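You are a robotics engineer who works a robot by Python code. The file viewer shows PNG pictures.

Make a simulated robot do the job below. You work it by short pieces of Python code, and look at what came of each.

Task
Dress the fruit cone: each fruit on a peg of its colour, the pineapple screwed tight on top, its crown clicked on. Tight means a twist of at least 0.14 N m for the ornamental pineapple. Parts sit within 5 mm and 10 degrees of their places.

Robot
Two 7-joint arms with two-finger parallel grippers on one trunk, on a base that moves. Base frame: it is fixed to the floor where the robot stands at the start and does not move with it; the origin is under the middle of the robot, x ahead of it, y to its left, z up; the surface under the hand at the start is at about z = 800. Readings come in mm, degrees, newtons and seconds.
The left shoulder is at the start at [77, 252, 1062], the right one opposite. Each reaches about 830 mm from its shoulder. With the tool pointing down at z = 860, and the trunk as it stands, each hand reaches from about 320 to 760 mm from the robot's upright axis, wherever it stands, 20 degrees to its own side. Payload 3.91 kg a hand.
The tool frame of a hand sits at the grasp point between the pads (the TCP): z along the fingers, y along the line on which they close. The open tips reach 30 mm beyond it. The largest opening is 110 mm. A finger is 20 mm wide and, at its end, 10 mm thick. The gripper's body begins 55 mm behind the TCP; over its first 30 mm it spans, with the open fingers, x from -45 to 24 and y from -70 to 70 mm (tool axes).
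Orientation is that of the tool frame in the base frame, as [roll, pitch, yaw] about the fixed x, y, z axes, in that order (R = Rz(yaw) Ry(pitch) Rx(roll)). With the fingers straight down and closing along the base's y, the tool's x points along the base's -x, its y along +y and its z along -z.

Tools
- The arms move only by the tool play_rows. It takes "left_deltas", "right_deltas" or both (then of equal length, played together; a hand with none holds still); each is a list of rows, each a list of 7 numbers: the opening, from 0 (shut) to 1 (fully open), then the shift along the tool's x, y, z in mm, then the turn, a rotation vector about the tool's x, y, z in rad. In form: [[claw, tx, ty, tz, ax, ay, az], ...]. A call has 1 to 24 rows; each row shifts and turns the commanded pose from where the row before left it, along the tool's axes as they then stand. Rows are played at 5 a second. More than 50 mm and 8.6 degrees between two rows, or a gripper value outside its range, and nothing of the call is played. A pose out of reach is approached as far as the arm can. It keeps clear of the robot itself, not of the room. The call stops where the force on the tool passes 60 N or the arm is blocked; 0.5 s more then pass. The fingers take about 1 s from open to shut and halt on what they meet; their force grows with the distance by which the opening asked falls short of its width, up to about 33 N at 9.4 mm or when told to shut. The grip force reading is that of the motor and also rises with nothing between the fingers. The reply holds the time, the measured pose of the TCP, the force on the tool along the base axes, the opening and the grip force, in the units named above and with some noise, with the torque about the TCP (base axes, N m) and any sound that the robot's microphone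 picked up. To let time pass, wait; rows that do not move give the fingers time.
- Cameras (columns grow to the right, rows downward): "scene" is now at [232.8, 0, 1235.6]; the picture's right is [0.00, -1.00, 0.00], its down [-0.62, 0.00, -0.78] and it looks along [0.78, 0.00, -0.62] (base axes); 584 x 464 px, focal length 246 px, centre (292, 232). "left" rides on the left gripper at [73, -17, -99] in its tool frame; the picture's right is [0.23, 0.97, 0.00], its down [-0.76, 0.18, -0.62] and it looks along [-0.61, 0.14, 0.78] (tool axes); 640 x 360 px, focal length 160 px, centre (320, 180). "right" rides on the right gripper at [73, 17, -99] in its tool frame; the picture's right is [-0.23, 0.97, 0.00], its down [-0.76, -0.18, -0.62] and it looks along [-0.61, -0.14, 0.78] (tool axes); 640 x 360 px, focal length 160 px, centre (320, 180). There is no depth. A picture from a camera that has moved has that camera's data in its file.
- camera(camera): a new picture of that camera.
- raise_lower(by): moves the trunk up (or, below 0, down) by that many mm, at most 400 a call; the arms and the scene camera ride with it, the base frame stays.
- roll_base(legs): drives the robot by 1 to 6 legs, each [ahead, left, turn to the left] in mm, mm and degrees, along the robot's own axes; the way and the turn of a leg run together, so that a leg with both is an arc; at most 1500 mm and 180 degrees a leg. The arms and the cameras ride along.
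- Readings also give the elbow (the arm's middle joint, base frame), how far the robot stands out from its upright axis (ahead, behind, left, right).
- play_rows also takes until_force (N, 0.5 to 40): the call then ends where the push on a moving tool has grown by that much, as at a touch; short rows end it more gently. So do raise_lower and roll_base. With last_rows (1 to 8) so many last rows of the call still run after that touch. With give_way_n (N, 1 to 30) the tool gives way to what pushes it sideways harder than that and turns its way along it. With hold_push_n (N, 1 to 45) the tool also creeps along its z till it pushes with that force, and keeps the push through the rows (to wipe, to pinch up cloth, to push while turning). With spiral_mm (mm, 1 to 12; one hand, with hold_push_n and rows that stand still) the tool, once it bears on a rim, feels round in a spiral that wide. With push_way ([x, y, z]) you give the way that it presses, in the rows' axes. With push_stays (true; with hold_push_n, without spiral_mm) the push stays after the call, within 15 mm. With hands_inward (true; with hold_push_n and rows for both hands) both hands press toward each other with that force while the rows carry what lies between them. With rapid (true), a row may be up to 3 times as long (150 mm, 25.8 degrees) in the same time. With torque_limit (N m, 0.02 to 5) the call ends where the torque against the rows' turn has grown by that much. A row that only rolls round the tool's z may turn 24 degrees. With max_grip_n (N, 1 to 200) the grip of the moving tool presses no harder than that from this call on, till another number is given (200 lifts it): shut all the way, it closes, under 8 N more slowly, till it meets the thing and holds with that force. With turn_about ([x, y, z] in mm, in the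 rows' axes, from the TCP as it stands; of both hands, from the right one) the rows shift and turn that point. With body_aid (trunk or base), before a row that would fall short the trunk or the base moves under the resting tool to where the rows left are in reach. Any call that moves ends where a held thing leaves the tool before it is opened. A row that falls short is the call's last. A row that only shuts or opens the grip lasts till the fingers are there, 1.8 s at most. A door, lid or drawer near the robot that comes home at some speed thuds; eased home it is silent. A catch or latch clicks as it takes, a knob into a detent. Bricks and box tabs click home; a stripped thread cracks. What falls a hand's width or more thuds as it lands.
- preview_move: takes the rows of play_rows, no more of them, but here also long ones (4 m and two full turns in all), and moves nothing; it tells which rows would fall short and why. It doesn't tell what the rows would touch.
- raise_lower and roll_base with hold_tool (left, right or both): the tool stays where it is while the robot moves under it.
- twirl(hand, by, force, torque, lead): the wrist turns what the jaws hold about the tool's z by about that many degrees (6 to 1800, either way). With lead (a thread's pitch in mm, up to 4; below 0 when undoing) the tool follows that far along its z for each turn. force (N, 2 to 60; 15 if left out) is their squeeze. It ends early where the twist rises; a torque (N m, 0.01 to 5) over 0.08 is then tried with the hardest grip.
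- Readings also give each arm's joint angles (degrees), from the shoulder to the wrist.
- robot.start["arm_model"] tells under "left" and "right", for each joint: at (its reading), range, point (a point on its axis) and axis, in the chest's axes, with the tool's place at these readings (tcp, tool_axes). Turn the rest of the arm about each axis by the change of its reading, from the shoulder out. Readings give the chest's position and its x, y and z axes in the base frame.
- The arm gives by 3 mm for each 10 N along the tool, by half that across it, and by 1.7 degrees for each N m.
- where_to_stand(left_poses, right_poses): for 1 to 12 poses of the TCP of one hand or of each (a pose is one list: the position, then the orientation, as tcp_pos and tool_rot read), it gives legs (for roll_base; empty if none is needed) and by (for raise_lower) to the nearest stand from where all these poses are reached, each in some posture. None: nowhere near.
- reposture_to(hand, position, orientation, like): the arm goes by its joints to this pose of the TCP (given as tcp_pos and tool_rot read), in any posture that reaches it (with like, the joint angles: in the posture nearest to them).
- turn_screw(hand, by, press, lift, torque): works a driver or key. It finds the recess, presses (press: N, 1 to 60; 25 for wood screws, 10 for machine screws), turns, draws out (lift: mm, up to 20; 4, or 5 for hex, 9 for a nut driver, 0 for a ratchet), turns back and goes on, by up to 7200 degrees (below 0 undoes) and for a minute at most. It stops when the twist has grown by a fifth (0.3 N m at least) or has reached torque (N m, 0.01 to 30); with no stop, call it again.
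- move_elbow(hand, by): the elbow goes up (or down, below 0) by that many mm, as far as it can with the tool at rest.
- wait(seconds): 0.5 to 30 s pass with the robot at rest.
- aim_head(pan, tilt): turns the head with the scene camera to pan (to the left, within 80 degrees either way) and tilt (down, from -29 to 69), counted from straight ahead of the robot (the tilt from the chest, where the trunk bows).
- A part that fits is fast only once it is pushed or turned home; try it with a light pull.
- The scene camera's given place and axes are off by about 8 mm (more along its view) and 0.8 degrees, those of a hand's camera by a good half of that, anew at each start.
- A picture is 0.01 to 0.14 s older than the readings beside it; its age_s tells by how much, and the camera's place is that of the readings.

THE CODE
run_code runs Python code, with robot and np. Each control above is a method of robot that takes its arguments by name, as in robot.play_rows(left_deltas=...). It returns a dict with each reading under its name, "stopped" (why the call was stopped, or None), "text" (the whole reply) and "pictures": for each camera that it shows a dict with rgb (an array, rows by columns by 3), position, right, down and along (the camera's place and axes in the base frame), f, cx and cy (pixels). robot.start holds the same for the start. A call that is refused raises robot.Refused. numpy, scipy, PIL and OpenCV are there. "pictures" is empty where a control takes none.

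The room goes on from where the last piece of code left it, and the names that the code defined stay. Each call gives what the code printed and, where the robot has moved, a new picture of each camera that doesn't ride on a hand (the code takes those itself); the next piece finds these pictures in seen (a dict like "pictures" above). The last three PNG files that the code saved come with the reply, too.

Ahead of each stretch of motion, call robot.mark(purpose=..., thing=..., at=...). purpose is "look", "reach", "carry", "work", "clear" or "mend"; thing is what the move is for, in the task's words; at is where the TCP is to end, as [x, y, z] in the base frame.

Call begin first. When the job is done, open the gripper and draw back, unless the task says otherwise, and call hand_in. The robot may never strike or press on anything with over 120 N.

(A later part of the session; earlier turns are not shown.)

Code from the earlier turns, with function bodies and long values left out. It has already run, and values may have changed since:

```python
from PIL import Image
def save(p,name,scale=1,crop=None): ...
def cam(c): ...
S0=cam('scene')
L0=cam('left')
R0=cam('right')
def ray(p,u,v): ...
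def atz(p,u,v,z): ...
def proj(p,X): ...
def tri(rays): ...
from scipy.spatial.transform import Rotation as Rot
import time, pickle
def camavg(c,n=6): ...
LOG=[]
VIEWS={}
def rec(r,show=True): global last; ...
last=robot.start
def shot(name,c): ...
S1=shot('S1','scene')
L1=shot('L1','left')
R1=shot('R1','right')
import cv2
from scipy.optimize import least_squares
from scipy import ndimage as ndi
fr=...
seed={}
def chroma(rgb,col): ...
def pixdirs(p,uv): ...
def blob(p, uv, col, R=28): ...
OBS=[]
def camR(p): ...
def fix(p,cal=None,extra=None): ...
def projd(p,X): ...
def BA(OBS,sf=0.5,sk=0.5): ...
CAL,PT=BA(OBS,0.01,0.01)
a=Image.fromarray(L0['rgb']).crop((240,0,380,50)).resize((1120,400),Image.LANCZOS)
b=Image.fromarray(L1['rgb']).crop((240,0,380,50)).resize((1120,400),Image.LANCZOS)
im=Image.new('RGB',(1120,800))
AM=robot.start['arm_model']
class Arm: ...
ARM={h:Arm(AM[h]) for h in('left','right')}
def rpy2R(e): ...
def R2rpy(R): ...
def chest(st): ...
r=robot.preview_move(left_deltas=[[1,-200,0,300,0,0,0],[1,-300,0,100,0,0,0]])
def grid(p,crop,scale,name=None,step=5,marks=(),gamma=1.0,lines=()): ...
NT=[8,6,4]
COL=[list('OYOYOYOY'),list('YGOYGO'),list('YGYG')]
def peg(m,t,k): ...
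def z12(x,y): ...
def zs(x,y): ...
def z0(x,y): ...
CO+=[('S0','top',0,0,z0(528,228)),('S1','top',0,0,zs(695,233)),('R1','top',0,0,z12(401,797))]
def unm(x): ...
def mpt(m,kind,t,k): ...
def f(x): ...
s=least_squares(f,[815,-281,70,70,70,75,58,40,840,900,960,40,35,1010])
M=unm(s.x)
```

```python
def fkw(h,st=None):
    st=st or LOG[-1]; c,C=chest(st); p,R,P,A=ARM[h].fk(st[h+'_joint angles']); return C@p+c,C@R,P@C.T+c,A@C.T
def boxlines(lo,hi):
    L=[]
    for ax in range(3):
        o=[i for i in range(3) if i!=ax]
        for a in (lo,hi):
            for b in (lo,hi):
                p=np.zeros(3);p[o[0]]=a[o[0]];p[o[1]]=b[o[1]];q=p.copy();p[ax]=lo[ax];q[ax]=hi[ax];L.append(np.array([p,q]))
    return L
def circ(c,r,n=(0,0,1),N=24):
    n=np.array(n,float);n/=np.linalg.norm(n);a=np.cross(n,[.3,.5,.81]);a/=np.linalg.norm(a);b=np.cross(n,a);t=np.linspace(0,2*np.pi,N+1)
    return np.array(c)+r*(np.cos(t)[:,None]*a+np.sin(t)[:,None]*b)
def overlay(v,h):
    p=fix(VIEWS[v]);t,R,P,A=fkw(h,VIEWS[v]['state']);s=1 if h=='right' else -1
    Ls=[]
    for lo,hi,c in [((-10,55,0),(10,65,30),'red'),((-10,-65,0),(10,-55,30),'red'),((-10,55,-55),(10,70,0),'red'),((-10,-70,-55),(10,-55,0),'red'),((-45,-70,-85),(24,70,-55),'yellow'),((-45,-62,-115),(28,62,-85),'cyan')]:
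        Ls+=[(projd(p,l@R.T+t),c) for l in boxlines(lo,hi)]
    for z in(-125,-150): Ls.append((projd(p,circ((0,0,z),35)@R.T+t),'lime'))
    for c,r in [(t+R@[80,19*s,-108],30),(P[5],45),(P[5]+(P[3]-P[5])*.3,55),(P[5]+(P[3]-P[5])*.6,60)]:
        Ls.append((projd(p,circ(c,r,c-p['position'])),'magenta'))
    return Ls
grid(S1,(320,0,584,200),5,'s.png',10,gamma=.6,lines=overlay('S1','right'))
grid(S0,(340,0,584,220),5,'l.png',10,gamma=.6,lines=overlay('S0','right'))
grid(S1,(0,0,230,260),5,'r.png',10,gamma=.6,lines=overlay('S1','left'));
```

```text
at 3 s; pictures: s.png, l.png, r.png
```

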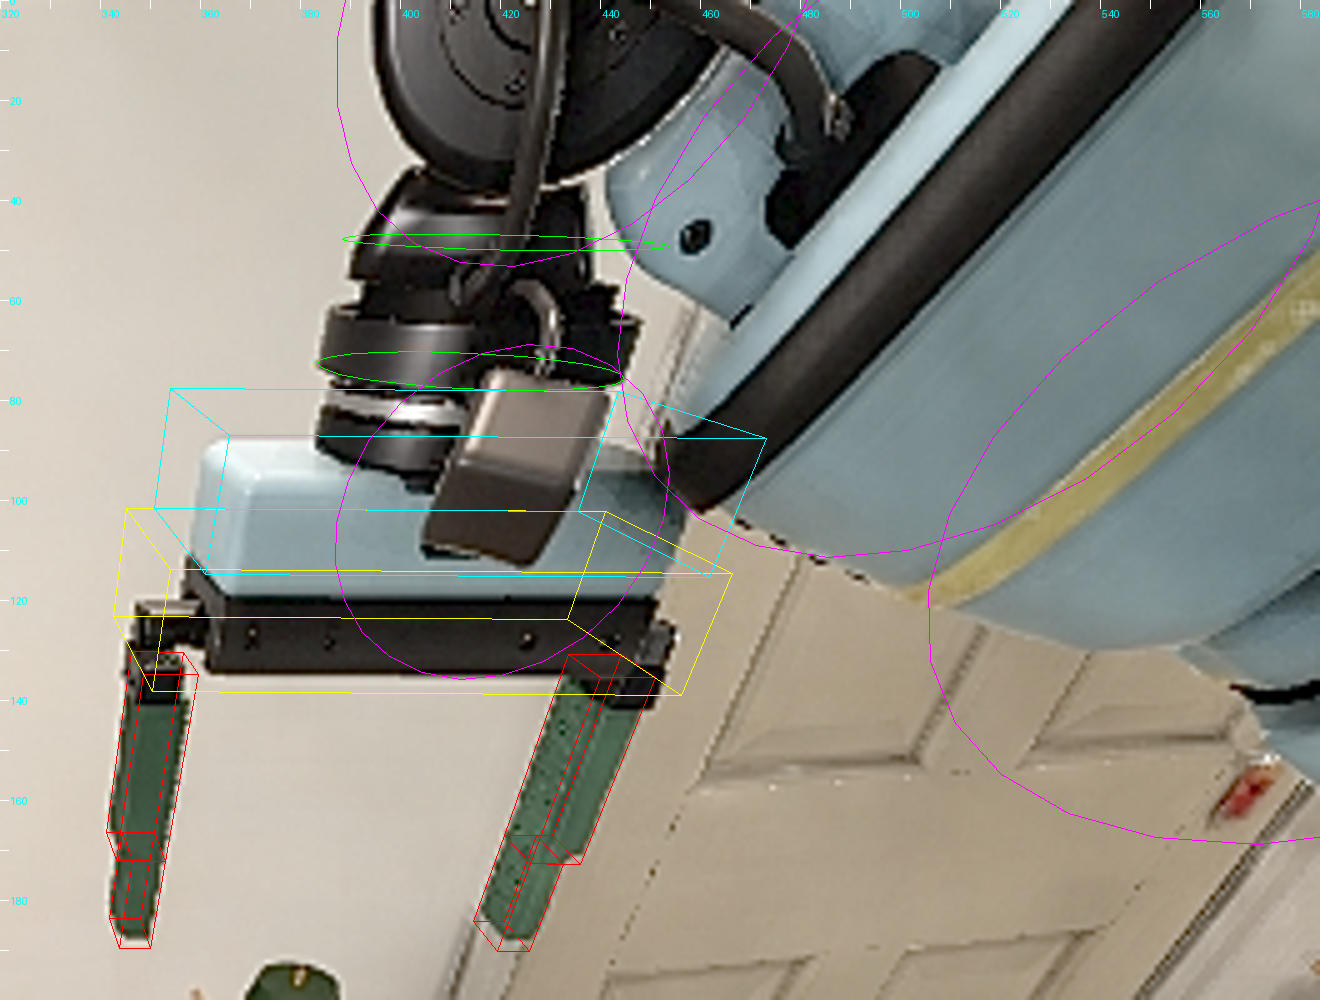

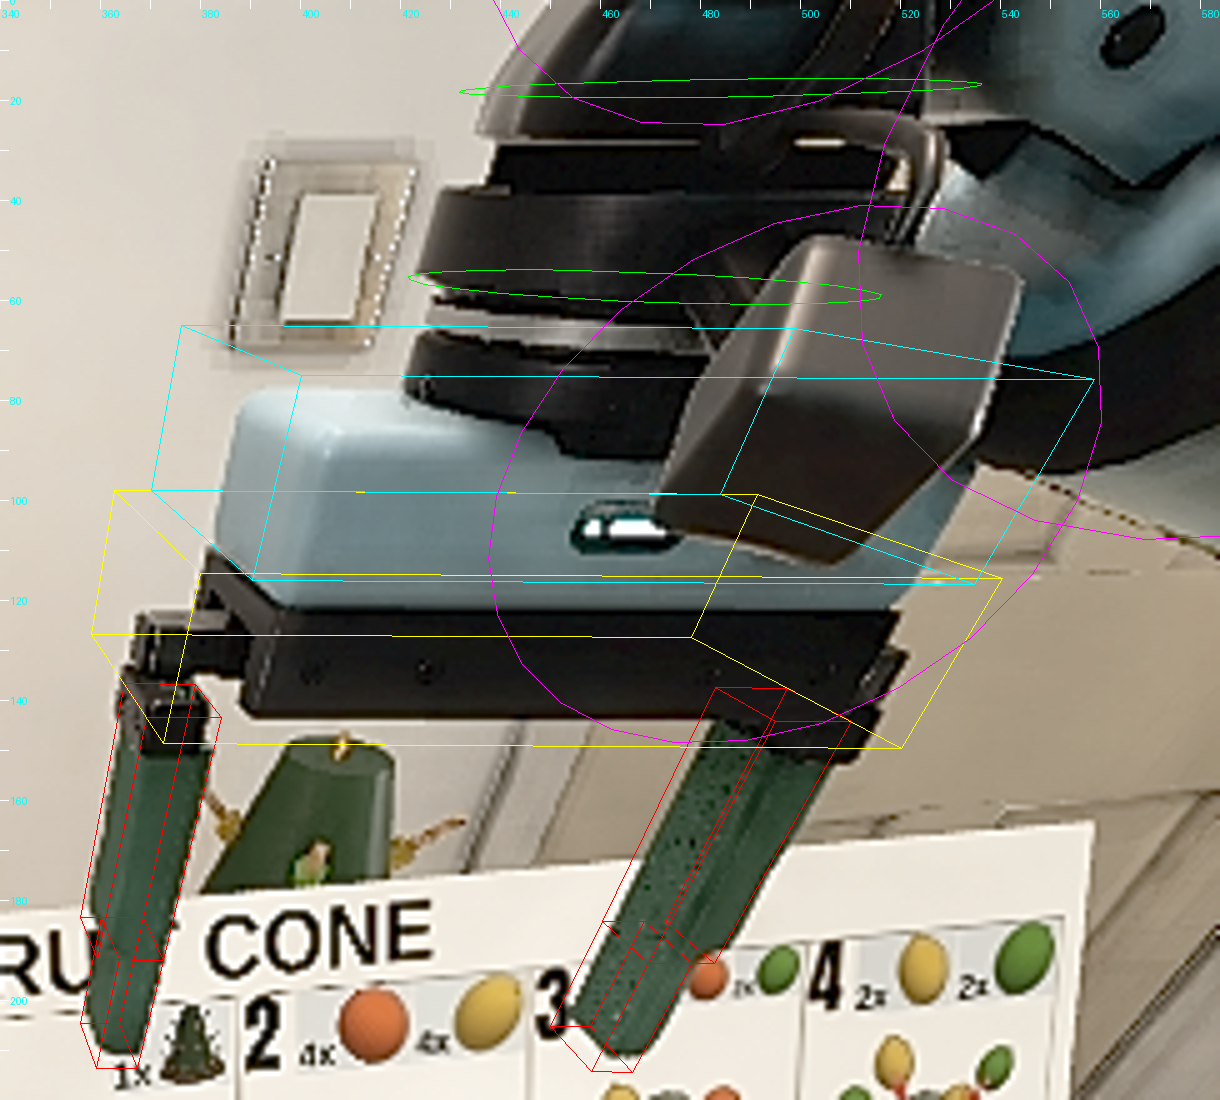

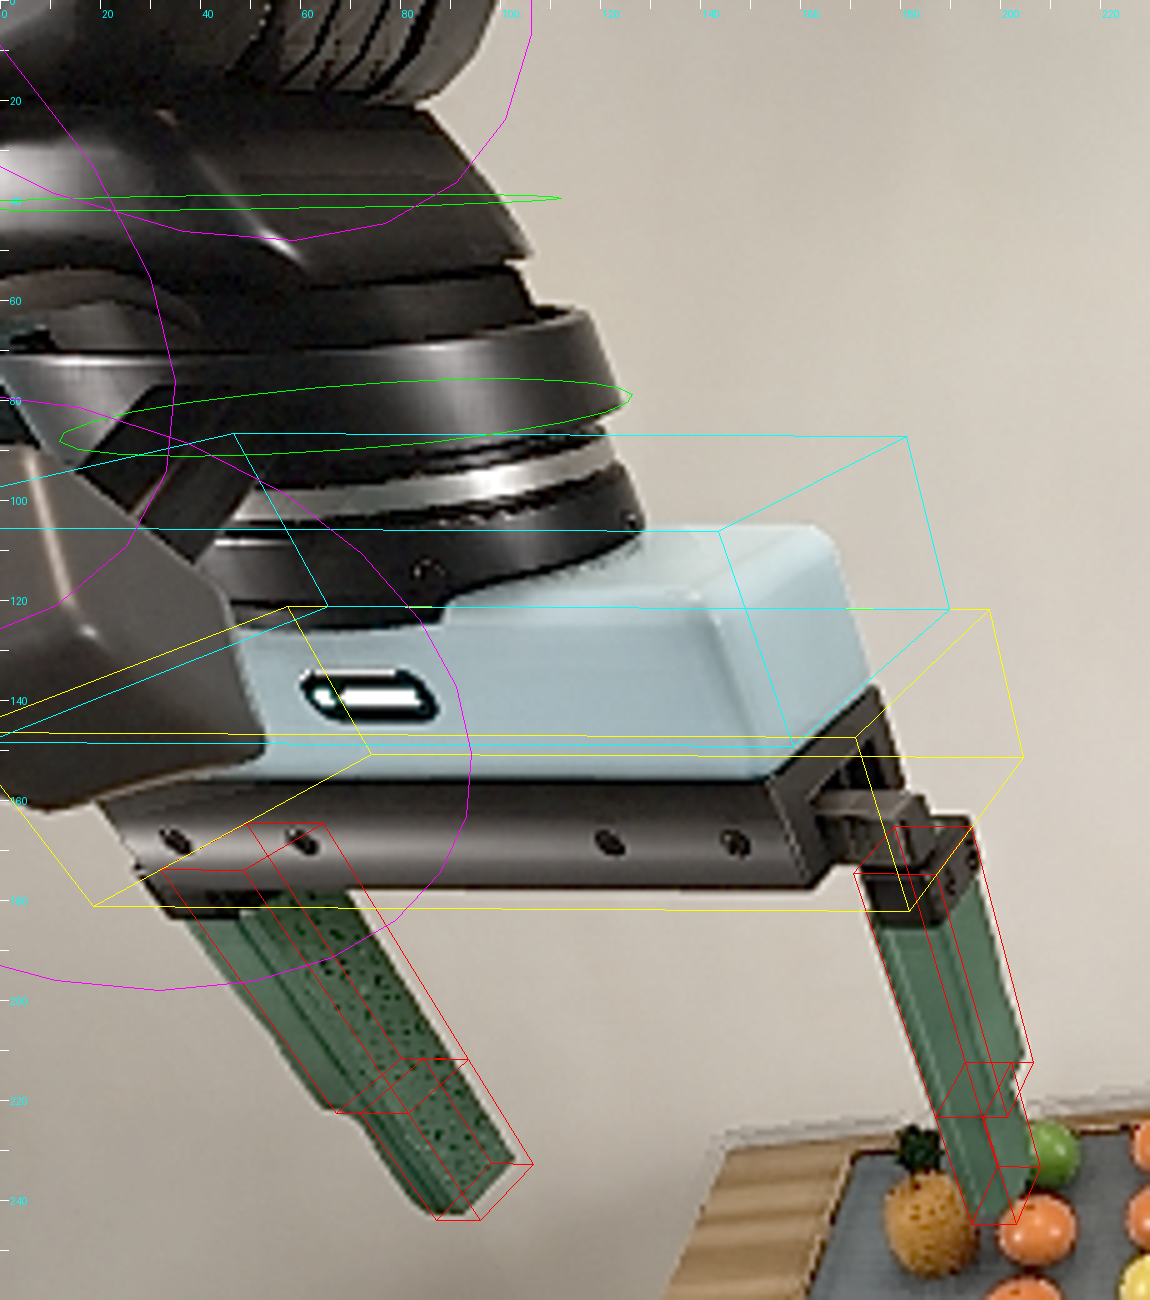

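```python
TH=np.radians(10.3);TN=np.array([np.cos(TH),np.sin(TH),0]);TT=np.array([-np.sin(TH),np.cos(TH),0]);EZ=np.array([0,0,1.])
def ab(p): return np.array([np.asarray(p)@TN,np.asarray(p)@TT,np.asarray(p)[...,2]]).T
def fromab(a,b,z=0): return a*TN+b*TT+z*EZ
o,d=ray(fix(S0),405,50);print('switch',ab(o+d*(993-o@TN)/(d@TN)))
# fruit sizes from the blobs
for vn in('L1','L0','S1'):
    for c in 'YGO':
        print(vn,c,[round(float(np.sin(blob(VIEWS[vn],uv,c)[1])*np.linalg.norm(PT[k]-fix(VIEWS[vn])['position'])),1) for k,uv in seed[vn].items() if fr[k]==c and k in PT and k[0]<4])
FD={'Y':(26.5,34.),'G':(23.5,29.),'O':(28.,25.)}  # radius, half height (first guess)
A_=np.array([[1,k[0],k[1]] for k in fr if k in PT]);B_=np.array([PT[k][:2] for k in fr if k in PT]);G_=np.linalg.lstsq(A_,B_,rcond=None)[0];print(G_,np.abs(A_@G_-B_).max())
FP={k:np.r_[np.array([1,k[0],k[1]])@G_,809+FD[fr[k]][1]] for k in fr}
PINE=np.array([751.6,379.8,850]);CROWN=np.array([1,5,3])@G_;print(CROWN,np.array([1,4,3])@G_)
CARD=(fromab(368,-546,808),fromab(0,420,0),fromab(154,0,261))
WALL=990.
def fruitsph(c,u,col):
    r,h=FD[col]; e=max(h-r,0); return [np.r_[c+u*e*s,r-(0 if s==0 else min(e*.25,2))] for s in((-1,0,1) if e>0 else (0,))]
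def seat(m,t,k):
    b,d=peg(m,t,k); return b+d*(4+FD[COL[t][k]][1]),d
def cone_sph(m,filled=(),skip=None):
    S=[];sl=0.268
    for z in np.arange(825,1003,8): S.append([*m['c'],z-8,(25.5+(m['top']-z+8)*sl)*0.966]) if z-8+(25.5+(m['top']-z+8)*sl)*0.966<m['top']+2 else None
    for z in(988,1004):
        for a in np.arange(0,360,30): S.append([m['c'][0]+(20+(m['top']-z)*sl)*np.cos(np.radians(a)),m['c'][1]+(20+(m['top']-z)*sl)*np.sin(np.radians(a)),z,6.5])
    S.append([*m['c'],m['top']+8,5])
    for t in range(3):
        for k in range(NT[t]):
            if (t,k)==skip: continue
            b,d=peg(m,t,k)
            if (t,k) in filled: S+=fruitsph(*seat(m,t,k),COL[t][k])
            else: S+=[np.r_[b,8],np.r_[b+d*12,4],np.r_[b+d*21,4],np.r_[b+d*29,4]]
    return np.array(S)
def tray_sph(left,skip=None,pine=True):
    S=[]
    for k in left:
        if k!=skip: S+=fruitsph(FP[k],EZ,fr[k])
    if pine: S+=[np.r_[PINE+[0,0,-8],34],np.r_[PINE+[0,0,14],34],np.r_[CROWN,845,28]]
    return np.array(S).reshape(-1,4)
def toolboxes(w):
    h=w/2
    return np.array([[(-10,h,0),(10,h+10,30)],[(-10,-h-10,0),(10,-h,30)],[(-10,h,-70),(10,h+15,2)],[(-10,-h-15,-70),(10,-h,2)],[(-27,-57,-109),(26,57,-55)],[(-45,-57,-100),(0,57,-55)]],float)
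def toolsph(h):
    s=1 if h=='right' else -1
    return np.array([[80,19*s,-108,23],[58,13*s,-125,16],[0,0,-125,38],[0,0,-155,38],[0,0,-190,46]],float)
def boxpts(B):
    P=[]
    for lo,hi in B:
        for l in boxlines(lo,hi):
            n=int(np.linalg.norm(l[1]-l[0])/22)+2; P.append(np.linspace(l[0],l[1],n))
    return np.unique(np.concatenate(P),axis=0)
from functools import lru_cache
@lru_cache(200)
def toolmodel(h,w):
    B=toolboxes(w);P=boxpts(B);return B,np.r_[np.c_[P,np.zeros(len(P))],toolsph(h)]
def d_card(X):
    o,u,v=CARD;Y=X-o;a=np.clip(Y@u/(u@u),0,1);b=np.clip(Y@v/(v@v),0,1);return np.linalg.norm(Y-a[...,None]*u-b[...,None]*v,axis=-1)-2
def d_table(X):
    q=np.abs(ab(X.reshape(-1,3))-[666,-108,770])-[303,541,42];return (np.linalg.norm(np.maximum(q,0),axis=-1)+np.minimum(q.max(-1),0)).reshape(X.shape[:-1])
def toolclear(h,p,R,w,S):
    # p (n,3), R (n,3,3) -> clearance to spheres, card, wall, table
    B,P=toolmodel(h,int(round(w)));X=np.einsum('nij,mj->nmi',R,P[:,:3])+p[:,None]
    dc=(d_card(X)-P[:,3]).min(1);dw=(WALL-X@TN-P[:,3]).min(1);dt=(d_table(X)-P[:,3]).min(1)
    if len(S)==0: return np.stack([dc*0+999,dc,dw,dt],1)
    Y=np.einsum('nij,nmi->nmj',R,S[None,:,:3]-p[:,None]);ds=np.full(len(p),999.)
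    for lo,hi in B:
        q=np.abs(Y-(lo+hi)/2)-(hi-lo)/2;ds=np.minimum(ds,(np.linalg.norm(np.maximum(q,0),axis=-1)+np.minimum(q.max(-1),0)-S[:,3]).min(1))
    for s in toolsph(h): ds=np.minimum(ds,(np.linalg.norm(Y-s[:3],axis=-1)-s[3]-S[:,3]).min(1))
    return np.stack([ds,dc,dw,dt],1)
GZ=16.  # the fruit's middle lies this far beyond the TCP
def graspR(d,ref,de,ps):
    # d: fruit axis; ref: unit vector square to d that the tool's x shows for de=ps=0; de>0 leans the hand's back toward -x
    de=np.radians(np.atleast_1d(de));ps=np.radians(np.atleast_1d(ps))
    x0=np.cos(ps)[:,None]*ref+np.sin(ps)[:,None]*np.cross(d,ref);z0=-d[None]*np.ones_like(x0);y=np.cross(z0,x0)
    z=z0*np.cos(de)[:,None]+x0*np.sin(de)[:,None];return np.stack([np.cross(y,z),y,z],2)
def pegref(d):
    r=d*d[2]-EZ;return r/np.linalg.norm(r)   # outward and down
DE=np.arange(-45,46,7.5);PS=np.arange(0,360,15.);DD,PP=[a.ravel() for a in np.meshgrid(DE,PS,indexing='ij')]
def before(t): return {(tt,k) for tt in range(t+1) for k in range(NT[tt])}
PLACE={}
for h in('left','right'):
  for t in range(3):
    for k in range(NT[t]):
        c,d=seat(M,t,k);R=graspR(d,pegref(d),DD,PP);S=cone_sph(M,before(t),(t,k));w=2*FD[COL[t][k]][0]
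        cl=np.min([toolclear(h,c+d*s-R[:,:,2]*GZ,R,w+ww,S) for s,ww in((0,10),(20,10),(42,10))],0)
        PLACE[h,t,k]=(R,c-R[:,:,2]*GZ,cl)
        ok=(cl[:,0]>6)&(cl[:,1]>20)&(cl[:,2]>20)
        if h=='left':
            print(t,k,COL[t][k],round(M['phi'][t]+k*360/NT[t])%360,ok.sum(),'|',' '.join(str(int(ok[DD==e].sum())) for e in DE))
```

```text
switch [ 993.   -490.15 1202.34]
L1 Y [25.9, 25.9, 26.0, 25.7, 26.1, 26.3, 26.7]
L1 G [22.8, 22.9, 23.4]
L1 O [25.9, 26.4]
L0 Y [25.7, 25.8, 26.1, 26.1, 25.8, 26.2]
L0 G [22.8, 22.9]
L0 O [25.6]
S1 Y [25.4, 25.5, 25.2, 25.3, 25.4, 25.0, 33.8]
S1 G [22.7, 22.4, 22.5]
S1 O [24.9, 25.1]
[[455.85  78.35]
 [ 83.84  13.75]
 [-14.57  88.61]] 0.6622678633013948
[831.35 412.91] [747.51 399.16]
0 0 O 69 5 | 0 0 1 1 0 0 0 0 0 2 1 0 0
0 1 Y 114 125 | 9 10 9 9 10 10 10 10 10 9 9 11 9
0 2 O 159 0 | 0 0 0 0 0 0 0 0 0 0 0 0 0
0 3 Y 204 4 | 2 1 0 0 0 0 0 0 0 0 0 0 1
0 4 O 249 9 | 0 0 2 2 0 0 0 0 0 3 2 0 0
0 5 Y 294 119 | 7 9 9 9 10 10 10 10 10 9 9 10 7
0 6 O 339 0 | 0 0 0 0 0 0 0 0 0 0 0 0 0
0 7 Y 24 0 | 0 0 0 0 0 0 0 0 0 0 0 0 0
1 0 Y 69 146 | 7 9 11 11 14 14 14 14 14 11 11 9 7
1 1 G 129 140 | 10 12 12 11 11 10 10 10 11 11 12 12 8
1 2 O 189 13 | 1 4 4 3 0 0 0 0 0 0 0 0 1
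1 3 Y 249 174 | 10 12 14 14 16 14 14 14 16 14 14 12 10
1 4 G 309 130 | 9 10 10 11 11 10 10 10 11 11 10 10 7
1 5 O 9 8 | 1 4 2 0 0 0 0 0 0 0 0 0 1
2 0 Y 69 130 | 9 9 9 10 11 12 10 12 11 10 9 9 9
2 1 G 159 111 | 10 10 10 10 7 9 9 3 3 10 10 10 10
2 2 Y 249 148 | 11 11 11 12 12 12 10 12 12 12 11 11 11
2 3 G 339 60 | 9 8 7 6 4 0 0 0 0 2 7 8 9
at 3 s; pictures: none, as the robot has not moved
```

```python
def contour(p,uv,col,R=28,frac=0.5):
    u,v=int(uv[0]),int(uv[1]);x0,y0=max(u-R,0),max(v-R,0)
    c=chroma(p['rgb'][y0:v+R,x0:u+R],col); c=cv2.resize(c,None,fx=4,fy=4,interpolation=cv2.INTER_CUBIC)
    su,sv=int((uv[0]-x0)*4),int((uv[1]-y0)*4)
    ref=np.percentile(c[sv-10:sv+10,su-10:su+10],60)
    m=ndi.binary_fill_holes(c>ref*frac); m=ndi.binary_opening(m,iterations=5)
    l,n=ndi.label(m); m=l==l[sv,su]
    cs,_=cv2.findContours(m.astype(np.uint8),cv2.RETR_EXTERNAL,cv2.CHAIN_APPROX_NONE);P=max(cs,key=len)[:,0,:].astype(float)
    return (P[::4]+.5)/4+[x0,y0]
def rays(p,P):
    d=pixdirs(p,P)@np.stack([p['right'],p['down'],p['along']]);return p['position'],d
def ell_res(o,D,c,u,r,h):
    T=np.eye(3)+(r/h-1)*np.outer(u,u);oo=T@(o-c);DD_=D@T;DD_=DD_/np.linalg.norm(DD_,axis=1)[:,None]
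    return np.linalg.norm(np.cross(oo,DD_),axis=1)-r
for k in [(0,0),(0,1),(1,0),(1,1),(0,2),(2,1),(2,2),(3,2)]:
    data=[rays(fix(VIEWS[vn]),contour(VIEWS[vn],sd[k],fr[k],34 if vn=='R0' else 24,.42)) for vn,sd in seed.items() if k in sd]
    s=least_squares(lambda x:np.concatenate([ell_res(o,D,x[:3],EZ,x[3],x[4]) for o,D in data]),np.r_[FP[k],FD[fr[k]]],loss='soft_l1')
    print(k,fr[k],s.x,'bottom',s.x[2]-s.x[4],np.sqrt((s.fun**2).mean()))
FD={'Y':(25.,32.),'G':(22.,28.),'O':(26.5,24.5)}
DE=np.arange(-60,61,7.5);PS=np.arange(0,360,7.5);DD,PP=[a.ravel() for a in np.meshgrid(DE,PS,indexing='ij')]
def azel(v): return np.degrees(np.arctan2(v[...,1],v[...,0]))%360,np.degrees(np.arccos(np.clip(v[...,2],-1,1)))
h='left'
for t,k in[(0,2),(0,3),(0,6),(0,7),(1,2),(1,5),(2,3)]:
    c,d=seat(M,t,k);R=graspR(d,pegref(d),DD,PP);fl=before(t) if COL[t][k]!='O' else {x for x in before(t) if x[0]<t or COL[t][x[1]]=='O'}
    S=cone_sph(M,fl,(t,k));w=2*FD[COL[t][k]][0]
    cl=np.min([toolclear(h,c+d*s-R[:,:,2]*GZ,R,w+ww,S) for s,ww in((0,7),(20,7),(38,0))],0)
    sc=np.min([cl[:,0]*3,cl[:,1],cl[:,2]],0);print(t,k,round(M['phi'][t]+k*360/NT[t])%360)
    for e in DE[::2]:
        i=np.argmax(np.where(DD==e,sc,-999));print('   de',e,'ps',PP[i],cl[i].round(),'back az/tilt',np.round(azel(-R[i,:,2])),'x az',np.round(azel(R[i,:,0])))
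```

```text
(0, 0) Y [455.63  78.02 840.76  24.65  29.98] bottom 810.7847705824345 0.5344506434326349
(0, 1) Y [441.04 166.61 840.69  24.77  30.83] bottom 809.8548563249103 0.6223603737771269
(1, 0) Y [540.02  92.05 841.81  24.84  27.61] bottom 814.2015142800768 0.6455550312224747
(1, 1) Y [524.95 180.9  842.41  24.71  27.78] bottom 814.6298371105834 0.7330426393270095
(0, 2) G [426.75 255.97 835.32  22.26  25.1 ] bottom 810.2191889430048 0.45820951175967617
(2, 1) G [608.57 194.66 839.04  22.02  21.83] bottom 817.2051361511565 0.9546233616247456
(2, 2) O [593.99 283.08 835.84  25.95  20.28] bottom 815.5559833786591 0.9297734354682162
(3, 2) O [678.18 296.81 835.47  26.4   20.67] bottom 814.7941353818806 0.8059861145837884
0 2 159
   de -60.0 ps 345.0 [ 15.  52. 278. -63.] back az/tilt [146. 103.] x az [  6. 163.]
   de -45.0 ps 330.0 [ 12.  35. 276. -41.] back az/tilt [138.  85.] x az [ 61. 159.]
   de -30.0 ps 195.0 [ 17.  52. 232.  31.] back az/tilt [132.  17.] x az [352.  77.]
   de -15.0 ps 225.0 [  5.   5. 266.  19.] back az/tilt [140.  35.] x az [25. 73.]
   de 0.0 ps 0.0 [ 19. -28. 282.  36.] back az/tilt [159.  44.] x az [159. 134.]
   de 15.0 ps 45.0 [  5.   5. 297.  19.] back az/tilt [140.  35.] x az [205. 107.]
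   de 30.0 ps 0.0 [ 13.  36. 265.  37.] back az/tilt [159.  14.] x az [159. 104.]
   de 45.0 ps 150.0 [ 12.  35. 276.  -3.] back az/tilt [138.  85.] x az [241.  21.]
   de 60.0 ps 165.0 [ 15.  52. 278. -39.] back az/tilt [146. 103.] x az [186.  17.]
0 3 204
   de -60.0 ps 45.0 [ 10.  58. 295. -33.] back az/tilt [242.  94.] x az [339. 150.]
   de -45.0 ps 52.5 [ 10.  28. 294.   8.] back az/tilt [239.  78.] x az [312. 144.]
   de -30.0 ps 165.0 [  7.  22. 260.  36.] back az/tilt [231.  17.] x az [11. 77.]
   de -15.0 ps 165.0 [  8. -32. 297.  35.] back az/tilt [212.  30.] x az [ 8. 62.]
   de 0.0 ps 0.0 [  8. -45. 307.  42.] back az/tilt [204.  44.] x az [204. 134.]
   de 15.0 ps 345.0 [  8. -32. 316.  35.] back az/tilt [212.  30.] x az [188. 118.]
   de 30.0 ps 0.0 [ 10.  19. 294.  43.] back az/tilt [204.  14.] x az [204. 104.]
   de 45.0 ps 15.0 [  8.  30. 272.  38.] back az/tilt [115.  11.] x az [215.  88.]
   de 60.0 ps 232.5 [  9.  26. 294. -11.] back az/tilt [248.  90.] x az [158.  34.]
0 6 339
   de -60.0 ps 315.0 [  5. 331.   9. -57.] back az/tilt [301.  94.] x az [204. 150.]
   de -45.0 ps 217.5 [  4. 219.  93.  23.] back az/tilt [261.  26.] x az [185.  97.]
   de -30.0 ps 195.0 [ 17. 239.  50.  31.] back az/tilt [312.  17.] x az [172.  77.]
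   de -15.0 ps 217.5 [  8. 273.   7.  21.] back az/tilt [322.  33.] x az [198.  70.]
   de 0.0 ps 0.0 [ 19. 323. -40.  36.] back az/tilt [339.  44.] x az [339. 134.]
   de 15.0 ps 67.5 [ -2. 304.  -3.  16.] back az/tilt [317.  40.] x az [43. 94.]
   de 30.0 ps 45.0 [  7. 288.  14.  21.] back az/tilt [294.  30.] x az [17. 94.]
   de 45.0 ps 60.0 [  2. 256.  49.  16.] back az/tilt [270.  41.] x az [18. 75.]
   de 60.0 ps 135.0 [  5. 331.   9. -21.] back az/tilt [301.  94.] x az [24. 30.]
0 7 24
   de -60.0 ps 97.5 [  6. 295.  32.  20.] back az/tilt [97. 64.] x az [167. 125.]
   de -45.0 ps 210.0 [  8. 284.  25.  32.] back az/tilt [303.  21.] x az [225.  95.]
   de -30.0 ps 165.0 [  7. 264.  19.  36.] back az/tilt [51. 17.] x az [191.  77.]
   de -15.0 ps 157.5 [  9. 297. -32.  32.] back az/tilt [35. 31.] x az [180.  64.]
   de 0.0 ps 0.0 [  8. 353. -76.  42.] back az/tilt [24. 44.] x az [ 24. 134.]
   de 15.0 ps 0.0 [  8. 333. -35.  42.] back az/tilt [24. 29.] x az [ 24. 119.]
   de 30.0 ps 30.0 [  9. 308.  -7.  31.] back az/tilt [344.  23.] x az [50. 99.]
   de 45.0 ps 15.0 [  8. 282.  16.  38.] back az/tilt [295.  11.] x az [35. 88.]
   de 60.0 ps 277.5 [  1. 297.   7.  20.] back az/tilt [97. 64.] x az [347.  55.]
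1 2 189
   de -60.0 ps 60.0 [  1.   3. 276.  47.] back az/tilt [238.  87.] x az [323. 143.]
   de -45.0 ps 180.0 [  7.  81. 209. 101.] back az/tilt [9. 1.] x az [ 9. 91.]
   de -30.0 ps 187.5 [ 17.  52. 246.  96.] back az/tilt [174.  15.] x az [16. 76.]
   de -15.0 ps 180.0 [ 17.  16. 281.  98.] back az/tilt [189.  29.] x az [ 9. 61.]
   de 0.0 ps 0.0 [ 19. -36. 297.  98.] back az/tilt [189.  44.] x az [189. 134.]
   de 15.0 ps 45.0 [  7.   2. 280.  81.] back az/tilt [170.  35.] x az [235. 107.]
   de 30.0 ps 60.0 [  2.   8. 278.  79.] back az/tilt [143.  37.] x az [238.  87.]
   de 45.0 ps 0.0 [  6.  25. 265. 101.] back az/tilt [9. 1.] x az [189.  89.]
   de 60.0 ps 240.0 [  1.   2. 276.  49.] back az/tilt [238.  87.] x az [143.  37.]
1 5 9
   de -60.0 ps 255.0 [  1. 279.  37.  76.] back az/tilt [292.  59.] x az [224. 122.]
   de -45.0 ps 180.0 [  7. 208.  82. 101.] back az/tilt [189.   1.] x az [189.  91.]
   de -30.0 ps 180.0 [ 16. 241.  31.  99.] back az/tilt [ 9. 14.] x az [189.  76.]
   de -15.0 ps 180.0 [ 17. 279. -19.  98.] back az/tilt [ 9. 29.] x az [189.  61.]
   de 0.0 ps 0.0 [ 19. 328. -62.  98.] back az/tilt [ 9. 44.] x az [  9. 134.]
   de 15.0 ps 22.5 [ 13. 299. -21.  88.] back az/tilt [358.  31.] x az [ 33. 116.]
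   de 30.0 ps 45.0 [  9. 277.   7.  83.] back az/tilt [324.  30.] x az [47. 94.]
   de 45.0 ps 0.0 [  6. 266.  26. 101.] back az/tilt [189.   1.] x az [ 9. 89.]
   de 60.0 ps 75.0 [  1. 269.  40.  76.] back az/tilt [292.  59.] x az [44. 58.]
2 3 339
   de -60.0 ps 180.0 [ 21. 161. 105. 161.] back az/tilt [159.  16.] x az [159. 106.]
   de -45.0 ps 180.0 [ 22. 189.  88. 163.] back az/tilt [159.   1.] x az [159.  91.]
   de -30.0 ps 180.0 [ 20. 222.  64. 161.] back az/tilt [339.  14.] x az [159.  76.]
   de -15.0 ps 217.5 [ 11. 239.  34. 147.] back az/tilt [322.  33.] x az [198.  70.]
   de 0.0 ps 0.0 [ 19. 268. -13. 160.] back az/tilt [339.  44.] x az [339. 134.]
   de 15.0 ps 52.5 [  8. 264.  17. 144.] back az/tilt [319.  37.] x az [ 31. 103.]
   de 30.0 ps 37.5 [ 12. 251.  38. 148.] back az/tilt [295.  26.] x az [11. 97.]
   de 45.0 ps 7.5 [ 19. 217.  60. 160.] back az/tilt [242.   5.] x az [344.  89.]
   de 60.0 ps 0.0 [ 21. 195.  86. 161.] back az/tilt [159.  16.] x az [339.  74.]
at 3 s; pictures: none, as the robot has not moved
```

```python
def Rx(a): 
    c,s=np.cos(a),np.sin(a);o=np.ones_like(c);z=0*c;return np.stack([o,z,z,z,c,-s,z,s,c],-1).reshape(np.shape(a)+(3,3))
def Ry(a): 
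    c,s=np.cos(a),np.sin(a);o=np.ones_like(c);z=0*c;return np.stack([c,z,s,z,o,z,-s,z,c],-1).reshape(np.shape(a)+(3,3))
def Rz(a): 
    c,s=np.cos(a),np.sin(a);o=np.ones_like(c);z=0*c;return np.stack([c,-s,z,s,c,z,z,z,o],-1).reshape(np.shape(a)+(3,3))
U0=np.array([30,0,-332.8]);F0=np.array([-30,0,-307.2]);LU=np.linalg.norm(U0);LF=np.linalg.norm(F0);Q4OFF=np.arctan2(30,332.8)+np.arctan2(30,307.2)
RG=ARM['left'].rg;RT0=np.diag([-1.,1,-1])
def unit(v): return v/np.linalg.norm(v,axis=-1,keepdims=True)
def wrap(a): return (a+180)%360-180
def body(a,b,yaw,tau):
    H=Rz(np.array(TH+np.radians(yaw)));return fromab(a,b)+H@[60.2-59.1*tau,0,1072.4+173.5*tau],H@Ry(np.array(np.radians(32.26-20.09*tau)))
def ik(h,bd,p,R,sw,br):
    # sw: swivel in degrees, 0 = elbow straight down, 90 = outward; br: sign of the wrist's bend
    c,C=bd;s=1 if h=='left' else -1;S=c+C@[20,252*s,0];W=p-190*R[...,:,2];v=W-S;D=np.linalg.norm(v,axis=-1);n=v/D[...,None]
    cs=(D**2-LU**2-LF**2)/(2*LU*LF);q4=np.arccos(np.clip(cs,-1,1))+Q4OFF
    R4=Ry(-q4);wl=unit(U0+R4@F0);el=unit(U0-(wl@U0)[...,None]*wl)
    dn=unit(-EZ+n[...,2:3]*n);out=np.cross(n,dn)*s;sw=np.radians(sw);e=np.cos(sw)[...,None]*dn+np.sin(sw)[...,None]*out
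    Ru=np.stack([n,e,np.cross(n,e)],-1)@np.swapaxes(np.stack([wl,el,np.cross(wl,el)],-1),-1,-2);E=S+Ru@U0
    A=C.T@Ru
    q2=np.degrees(np.arcsin(np.clip(-A[...,1,2],-1,1)))*s;q1=-np.degrees(np.arctan2(A[...,0,2],A[...,2,2]));q3=np.degrees(np.arctan2(A[...,1,0],A[...,1,1]))*s
    B=np.swapaxes(Ru@R4,-1,-2)@R@RT0
    th=np.arccos(np.clip(B[...,2,2],-1,1))*(-br);g=np.sign(th)
    q5=np.degrees(np.arctan2(g*B[...,1,2],g*B[...,0,2]))*s;q7=np.degrees(np.arctan2(g*B[...,2,1],-g*B[...,2,0]))*s
    q=np.stack([q1,q2,q3,np.degrees(q4),q5,-np.degrees(th),q7],-1)
    return q,E,W,S,cs
def swivel(h,bd,E,W):
    c,C=bd;s=1 if h=='left' else -1;S=c+C@[20,252*s,0];n=unit(W-S);dn=unit(-EZ+n[2]*n);out=np.cross(n,dn)*s;return np.degrees(np.arctan2((E-S)@out,(E-S)@dn))
for st in LOG:
  for h,br in(('left',-1),('right',1)):
    p,R,P,A=fkw(h,st);sw=swivel(h,chest(st),P[3],P[5]);print(h,round(sw),ik(h,chest(st),p,R,np.array(sw),br)[0],st[h+'_joint angles'])
def armclear(bd,E,W,S,SPH):
    f=np.array([.12,.25,.4,.6,.8,1.]);rf=np.array([50,62,68,70,68,65.]);g=np.array([.3,.55,.8]);rg=np.array([68,68,68.])
    X=np.concatenate([W[...,None,:]+(E-W)[...,None,:]*f[:,None],S+(E-S)[...,None,:]*g[:,None]],-2);r=np.r_[rf,rg]
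    d=np.minimum(np.minimum(d_card(X),WALL-X@TN),d_table(X))-r
    if len(SPH): d=np.minimum(d,(np.linalg.norm(X[...,None,:]-SPH[:,:3],axis=-1)-SPH[:,3]).min(-1)-r)
    c,C=bd;Y=(X[...,:7,:]-c)@C;q=np.abs(Y-[0,0,-130])-[100,150,220]
    ds=np.minimum(np.linalg.norm(np.maximum(q,0),axis=-1),np.linalg.norm(Y-[40,0,200],axis=-1)-110)-r[:7]
    return d.min(-1),ds.min(-1)
def jmargin(q): return np.minimum(q-RG[:,0],RG[:,1]-q)
print('switch',ab(tri([ray(fix(S0),405,50),ray(fix(L1),183/2,525/2)])[0]))
grid(L1,(60,240,130,290),10,'l.png');
```

```text
left 86 [ 147.1    42.21  -67.8   124.1   128.99 -108.91   92.49] [147.1, 42.2, -67.8, 124.1, 129.0, -108.9, 92.5]
right 80 [ 137.7    30.5   -69.7    97.89  -71.2   115.2  -105.91] [137.7, 30.5, -69.7, 97.9, -71.2, 115.2, -105.9]
left 80 [ 118.5    39.31  -65.2   116.3   119.29 -114.1    86.3 ] [118.5, 39.3, -65.2, 116.3, 119.3, -114.1, 86.3]
right 79 [ 116.     26.6   -71.6    85.79  -78.2   115.1  -116.  ] [116.0, 26.6, -71.6, 85.8, -78.2, 115.1, -116.0]
switch [ 570.81 -256.65 1241.26]
at 3 s; pictures: l.png
```

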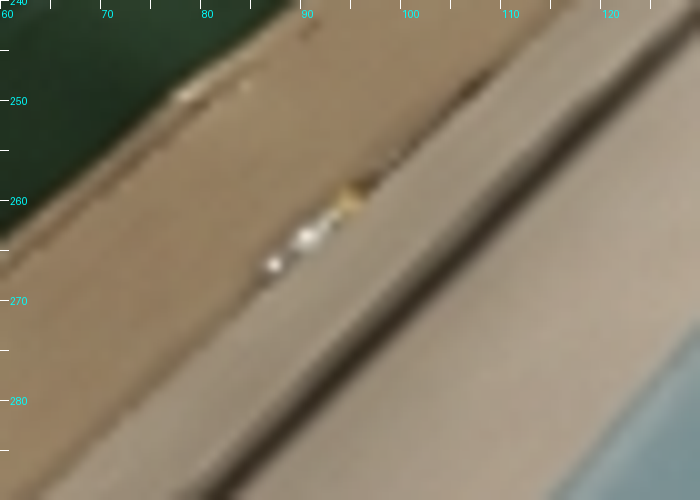

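```python
DE=np.arange(-45,46,7.5);PS=np.arange(0,360,7.5);DD,PP=[a.ravel() for a in np.meshgrid(DE,PS,indexing='ij')]
FP={k:np.r_[np.array([1,k[0],k[1]])@G_,810+FD[fr[k]][1]] for k in fr}
def filled_before(t,k):
    if t==0 and COL[t][k]=='O': return {(0,j) for j in range(0,8,2)}
    return before(t)
def toolscore(cl): return np.min([cl[:,0]*3,cl[:,1],cl[:,2],cl[:,3]*4],0)
PLACE={}
for h in('left','right'):
  for t in range(3):
    for k in range(NT[t]):
        c,d=seat(M,t,k);R=graspR(d,pegref(d),DD,PP);S=cone_sph(M,filled_before(t,k),(t,k));w=2*FD[COL[t][k]][0]
        cl=np.min([toolclear(h,c+d*s-R[:,:,2]*GZ,R,w+ww,S) for s,ww in((0,7),(20,7),(38,0))],0)
        sc=toolscore(cl);ok=sc>12
        PLACE[h,t,k]=dict(R=R[ok],p=(c-R[:,:,2]*GZ)[ok],sc=sc[ok],de=DD[ok],ps=PP[ok],d=d,S=S[S[:,2]+S[:,3]>960])
SW=np.arange(30,151,15.)
def armscore(h,bd,p,R,S,br,SW=SW):
    n=len(p);P=np.repeat(p[:,None],len(SW),1);RR=np.repeat(R[:,None],len(SW),1);sw=np.tile(SW,(n,1))
    q,E,W,Sh,cs=ik(h,bd,P,RR,sw,br);da,ds=armclear(bd,E,W,Sh,S);jm=jmargin(q)
    reach=642.8-np.linalg.norm(W-Sh,axis=-1)
    sc=np.min([da,ds+15,jm.min(-1)*3,reach*2,np.abs(q[...,5])*1.5],0)
    return sc,q
def standscore(h,bd,br):
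    out=[]
    for t in range(3):
        for k in range(NT[t]):
            D=PLACE[h,t,k];sc,q=armscore(h,bd,D['p'],D['R'],D['S'],br);out.append(np.minimum(sc.max(1),D['sc']).max())
    return np.array(out)
t0=time.time()
for tau in(0.5,1):
  for yaw,a in((0,220),(-20,200),(-35,170),(-50,150)):
    for b in(-250,-350,-450,-550):
        s=standscore('left',body(a,b,yaw,tau),-1);print(tau,yaw,a,b,s.round().astype(int))
print(time.time()-t0)
```

```text
0.5 0 220 -250 [  34   41   37   23  -86 -154 -269  -47   54   56   33  -20 -146  -83   51   42    4 -132]
0.5 0 220 -350 [  36   41   45   24    8  -49 -148    1   49   60   46   23  -42   12   57   59   32  -21]
0.5 0 220 -450 [ 33  38  38  24  30  17 -41  15  59  60  47  46  28  27  70  65  57  41]
0.5 0 220 -550 [34 33 36 24 46 33 21 16 63 48 47 61 44 36 74 65 75 63]
0.5 -20 200 -250 [  55   41   50   24   22  -40 -130   23   63   60   47   34  -16   16   75   65   46    6]
0.5 -20 200 -350 [43 41 50 24 38 27 -9 19 57 60 47 50 39 36 73 65 66 61]
0.5 -20 200 -450 [41 36 33 24 44 27 28 24 52 54 47 63 45 36 61 64 80 65]
0.5 -20 200 -550 [38 32 21 24 47 29 27 24 48 35 36 61 54 36 66 63 71 59]
0.5 -35 170 -250 [ 53  41  47  24  38  17 -46  23  57  60  47  53  28  35  71  65  72  57]
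0.5 -35 170 -350 [36 38 30 24 39 27 24 24 44 51 47 63 44 36 59 62 72 62]
0.5 -35 170 -450 [31 34 26 24 47 27 28 24 41 28 36 60 53 35 55 48 62 55]
0.5 -35 170 -550 [ 21  12 -25  24  43  29  32  24  33  11  12  46  50  35  36  32  62  55]
0.5 -50 150 -250 [36 41 37 24 38 25 20 23 45 49 40 54 44 36 52 53 62 53]
0.5 -50 150 -350 [19 33 23 24 43 27 30 24 38 38 38 51 46 36 40 40 51 47]
0.5 -50 150 -450 [  9  16 -14  23  38  31  35  18  11  12   8  43  40  35  19   9  49  46]
0.5 -50 150 -550 [  7   0 -22  17  23  31  27  15  11   5   7  31  37  28   6   2  15  24]
1 0 220 -250 [  20   41   34   17  -77 -224 -345 -136   33   52   30  -52 -202 -149   35   42   -2 -177]
1 0 220 -350 [  34   38   44   24    4  -78 -225  -65   48   60   43   23  -67  -56   51   59   33  -63]
1 0 220 -450 [  44   33   40   24   29   10 -124  -21   56   60   47   45   22   12   70   65   57   30]
1 0 220 -550 [ 47  33  36  24  42  33 -46   3  63  52  47  61  42  20  83  65  75  61]
1 -20 200 -250 [  47   41   50   24   15 -116 -218   -6   56   60   47   33  -81  -18   74   63   44  -48]
1 -20 200 -350 [ 59  41  50  24  38  17 -98  21  63  60  47  54  28  21  83  65  69  58]
1 -20 200 -450 [59 36 42 24 52 30  7 23 63 60 47 63 51 36 83 65 83 65]
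1 -20 200 -550 [59 33 34 24 54 28 34 24 63 59 47 63 60 36 83 65 83 65]
1 -35 170 -250 [  59   41   50   24   38  -32 -138   23   63   60   47   56    4   19   83   65   73   36]
1 -35 170 -350 [ 59  41  50  24  52  29 -17  23  63  60  47  63  44  36  83  65  83  65]
1 -35 170 -450 [59 35 42 24 57 28 33 24 63 57 47 63 60 36 83 65 83 65]
1 -35 170 -550 [59 33 31 24 54 33 39 24 63 41 40 63 60 36 83 65 83 65]
1 -50 150 -250 [ 59  41  50  24  47  21 -40  23  63  60  47  63  42  36  83  65  83  65]
1 -50 150 -350 [59 41 50 24 57 27 33 24 63 56 47 63 60 36 83 65 83 65]
1 -50 150 -450 [59 37 36 24 54 34 41 24 63 47 36 63 60 36 83 64 83 65]
1 -50 150 -550 [58 26  9 24 52 34 46 24 57 27 36 63 60 36 60 23 74 65]
43.516602754592896
at 3 s; pictures: none, as the robot has not moved
```

```python
YW=np.arange(0,360,15.);D2,Y2=[a.ravel() for a in np.meshgrid(DE,YW,indexing='ij')]
def pickcands(h,k,left):
    R=graspR(EZ,np.array([1.,0,0]),D2,Y2);S=tray_sph(left,k);w=2*FD[fr[k]][0];c=FP[k]
    cl=np.min([toolclear(h,c-R[:,:,2]*(GZ+s),R,w+16,S) for s in(0,25)],0);sc=toolscore(cl);ok=sc>12
    return dict(R=R[ok],p=(c-R[:,:,2]*GZ)[ok],sc=sc[ok],de=D2[ok],yw=Y2[ok])
PICK={k:pickcands('left',k,list(fr)) for k in fr}
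for k in fr: print(k,fr[k],[int((PICK[k]['de']==e).sum()) for e in DE])
for tau,yaw,a,b in[(1,-35,170,-450),(1,-35,180,-420),(1,-30,185,-460),(1,-45,160,-390),(.6,-30,190,-400),(.6,-35,180,-370),(.8,-35,180,-400)]:
    bd=body(a,b,yaw,tau);print(tau,yaw,a,b,ab(bd[0]+bd[1]@[20,252,0]).round());print('  pegs',standscore('left',bd,-1).round().astype(int))
    res={}
    for k in fr:
        D=PICK[k];sc,q=armscore('left',bd,D['p'],D['R'],np.zeros((0,4)),-1);sc=np.minimum(sc.max(1),D['sc'])
        res[k]=[sc[D['de']==e].max() if (D['de']==e).any() else -1 for e in(-30,0,30)]
    for i,e in enumerate((-30,0,30)): print('  de',e,np.array([res[k][i] for k in fr]).round().astype(int))
```

```text
(0, 0) Y [10, 17, 18, 19, 21, 21, 24, 24, 24, 21, 18, 6, 7]
(0, 1) Y [14, 22, 24, 24, 24, 24, 24, 24, 24, 24, 24, 12, 6]
(0, 2) G [12, 23, 24, 24, 24, 24, 24, 24, 24, 24, 24, 12, 11]
(1, 0) Y [8, 18, 19, 19, 23, 24, 24, 24, 24, 20, 20, 2, 3]
(1, 1) Y [10, 22, 24, 24, 24, 24, 24, 24, 24, 24, 24, 6, 0]
(1, 2) Y [19, 23, 24, 24, 24, 24, 24, 24, 24, 24, 24, 18, 7]
(2, 0) Y [10, 20, 22, 24, 24, 24, 24, 24, 24, 24, 22, 17, 5]
(2, 1) G [5, 19, 24, 24, 24, 24, 24, 24, 24, 24, 24, 6, 0]
(2, 2) O [9, 18, 24, 24, 24, 24, 24, 24, 24, 24, 18, 8, 5]
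(3, 0) G [6, 22, 24, 24, 24, 24, 24, 24, 24, 24, 24, 6, 5]
(3, 1) Y [12, 20, 24, 24, 24, 24, 24, 24, 24, 24, 24, 24, 1]
(3, 2) O [5, 12, 19, 22, 24, 24, 24, 24, 24, 20, 13, 5, 2]
(4, 0) Y [12, 20, 24, 24, 24, 24, 24, 24, 24, 24, 24, 21, 7]
(4, 1) O [0, 12, 22, 24, 24, 24, 24, 24, 24, 24, 14, 4, 0]
(4, 2) O [2, 4, 6, 6, 10, 12, 12, 8, 6, 6, 6, 2, 0]
(5, 0) O [4, 11, 15, 16, 17, 17, 19, 24, 16, 15, 9, 6, 3]
(5, 1) O [5, 8, 14, 16, 17, 17, 19, 24, 16, 15, 14, 4, 0]
(5, 2) G [2, 8, 10, 15, 17, 17, 19, 22, 16, 11, 7, 6, 0]
1 -35 170 -450 [ 331. -255. 1242.]
  pegs [59 35 42 24 57 28 33 24 63 57 47 63 60 36 83 65 83 65]
  de -30 [52 52 36 52 52 52 52 36 22 36 52 22 52 22 22 22 22  7]
  de 0 [  51   53   48   60   60   64   64   48   34   48   64   34   64   34  -49    7  -74 -171]
  de 30 [46 52 36 36 47 52 52 36 22 36 52 22 52 21 22 22 22  7]
1 -35 180 -420 [ 341. -225. 1242.]
  pegs [59 38 50 24 56 27 32 24 63 60 47 63 60 36 83 65 83 65]
  de -30 [52 52 36 52 52 52 52 36 22 36 52 22 52 22 22 22 22 36]
  de 0 [  37   50   48   60   58   62   64   48   34   48   64   34   64   34    3   34  -29 -121]
  de 30 [46 52 36 36 50 52 52 36 22 36 52 22 52 22 22 22 22 36]
1 -30 185 -460 [ 329. -252. 1242.]
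  pegs [59 36 42 24 55 28 32 24 63 60 47 63 60 36 83 65 83 65]
  de -30 [52 52 36 52 52 52 52 36 22 36 52 22 52 22 22 22 22  7]
  de 0 [  52   53   48   64   64   64   64   48   34   48   64   34   64   34  -49    5  -75 -171]
  de 30 [48 52 36 36 47 52 52 36 22 36 52 22 52 22 22 22 22  7]
1 -45 160 -390 [ 353. -226. 1242.]
  pegs [59 38 50 24 58 28 35 24 63 55 47 63 60 36 83 65 83 65]
  de -30 [46 52 36 52 52 52 52 36 22 36 52 22 52 22 22 22 22 36]
  de 0 [  35   50   48   52   53   61   64   48   34   48   64   34   64   34   18   34  -11 -105]
  de 30 [36 50 36 36 39 52 51 36 22 36 52 22 52 22 22 22 22 36]
0.6 -30 190 -400 [ 354. -204. 1170.]
  pegs [46 36 36 24 48 28 29 24 49 51 47 63 56 36 71 65 78 65]
  de -30 [46 52 36 49 52 52 52 36 22 36 52 22 52 22 22 22 22 36]
  de 0 [  1  46  48  28  62  64  62  48  34  48  64  34  61  34  34  34  32 -43]
  de 30 [36 52 36 36 36 52 51 36 22 36 52 22 52 22 22 22 22 36]
0.6 -35 180 -370 [ 360. -189. 1170.]
  pegs [43 38 37 24 47 27 28 24 50 54 47 63 55 36 71 65 74 65]
  de -30 [46 52 36 43 52 52 52 36 22 36 52 22 52 22 22 22 22 36]
  de 0 [ -7  37  48  19  59  62  57  48  34  48  64  34  64  34  34  34  34 -16]
  de 30 [36 52 36 36 38 52 51 36 22 36 52 22 52 22 22 22 22 36]
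0.8 -35 180 -400 [ 351. -212. 1206.]
  pegs [55 38 50 24 58 28 31 24 63 51 47 63 60 36 83 65 83 65]
  de -30 [52 52 36 52 52 52 52 36 22 36 52 22 52 22 22 22 22 36]
  de 0 [ 16  54  48  42  61  60  64  48  34  48  64  34  64  34  34  34  20 -73]
  de 30 [43 52 36 36 43 52 51 36 22 36 52 22 52 22 22 22 22 36]
at 3 s; pictures: none, as the robot has not moved
```

```python
STAND=fromab(180,-420)[:2];HEAD=10.3-35
def leg_to(xy,hd):
    x,y,h=last['robot x, y, heading'];th=np.radians(hd-h);v=Rz(np.array(-np.radians(h)-th/2))[:2,:2]@(np.array(xy)-[x,y]);v/=np.sinc(th/2/np.pi)
    return [float(v[0]),float(v[1]),float(hd-h)]
mid=np.array([140,-290.]);lg=leg_to(mid,HEAD);print(lg)
H=Rz(np.array(np.radians(HEAD)))
robot.mark(purpose='reach',thing='fruit',at=(np.r_[STAND,0]+H@[325,170,1280]).round().tolist())
r=rec(robot.roll_base(legs=[lg]))
S2=shot('S2','scene');L2=shot('L2','left');R2=shot('R2','right')
save(S2,'s.png',2.5);save(L2,'l.png',2);save(R2,'r.png',2)
```

```text
[199.76765546871277, -254.34869574942616, -24.8]
time: 5.5
left_tcp_pos: [503.0, -262.1, 1281.1]
left_tool_rot: [-179.9, 0.3, 155.4]
left_contact_force: [0.3, 1.6, -0.7]
left_wrist_torque: [0.0, -0.01, 0.04]
left_opening: 109.9
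left_grip_force: 0.0
left_joint angles: [118.6, 39.3, -65.1, 116.3, 119.3, -114.2, 86.3]
left_elbow: [578.4, 2.5, 1333.3]
right_tcp_pos: [503.8, -603.5, 1272.1]
right_tool_rot: [-180.0, 0.1, 155.2]
right_contact_force: [0.3, 0.7, -0.4]
right_wrist_torque: [-0.03, 0.02, 0.02]
right_opening: 110.0
right_grip_force: 0.1
right_joint angles: [116.1, 26.6, -71.6, 85.9, -78.2, 115.1, -116.0]
right_elbow: [273.8, -757.0, 1322.6]
trunk travel left (down, up): [-494.0, 20.0]
robot x, y, heading: [139.4, -285.0, -24.4]
stands out: [515.0, 280.0, 517.0, 451.0]
chest position: [139.8, -281.7, 1247.1]
chest axes: [[0.889, -0.4077, -0.2085], [0.4166, 0.9091, -0.001], [0.19, -0.086, 0.978]]
head pan, tilt: [0.0, 38.6]
at 5 s; pictures: scene, s.png, l.png, r.png
```

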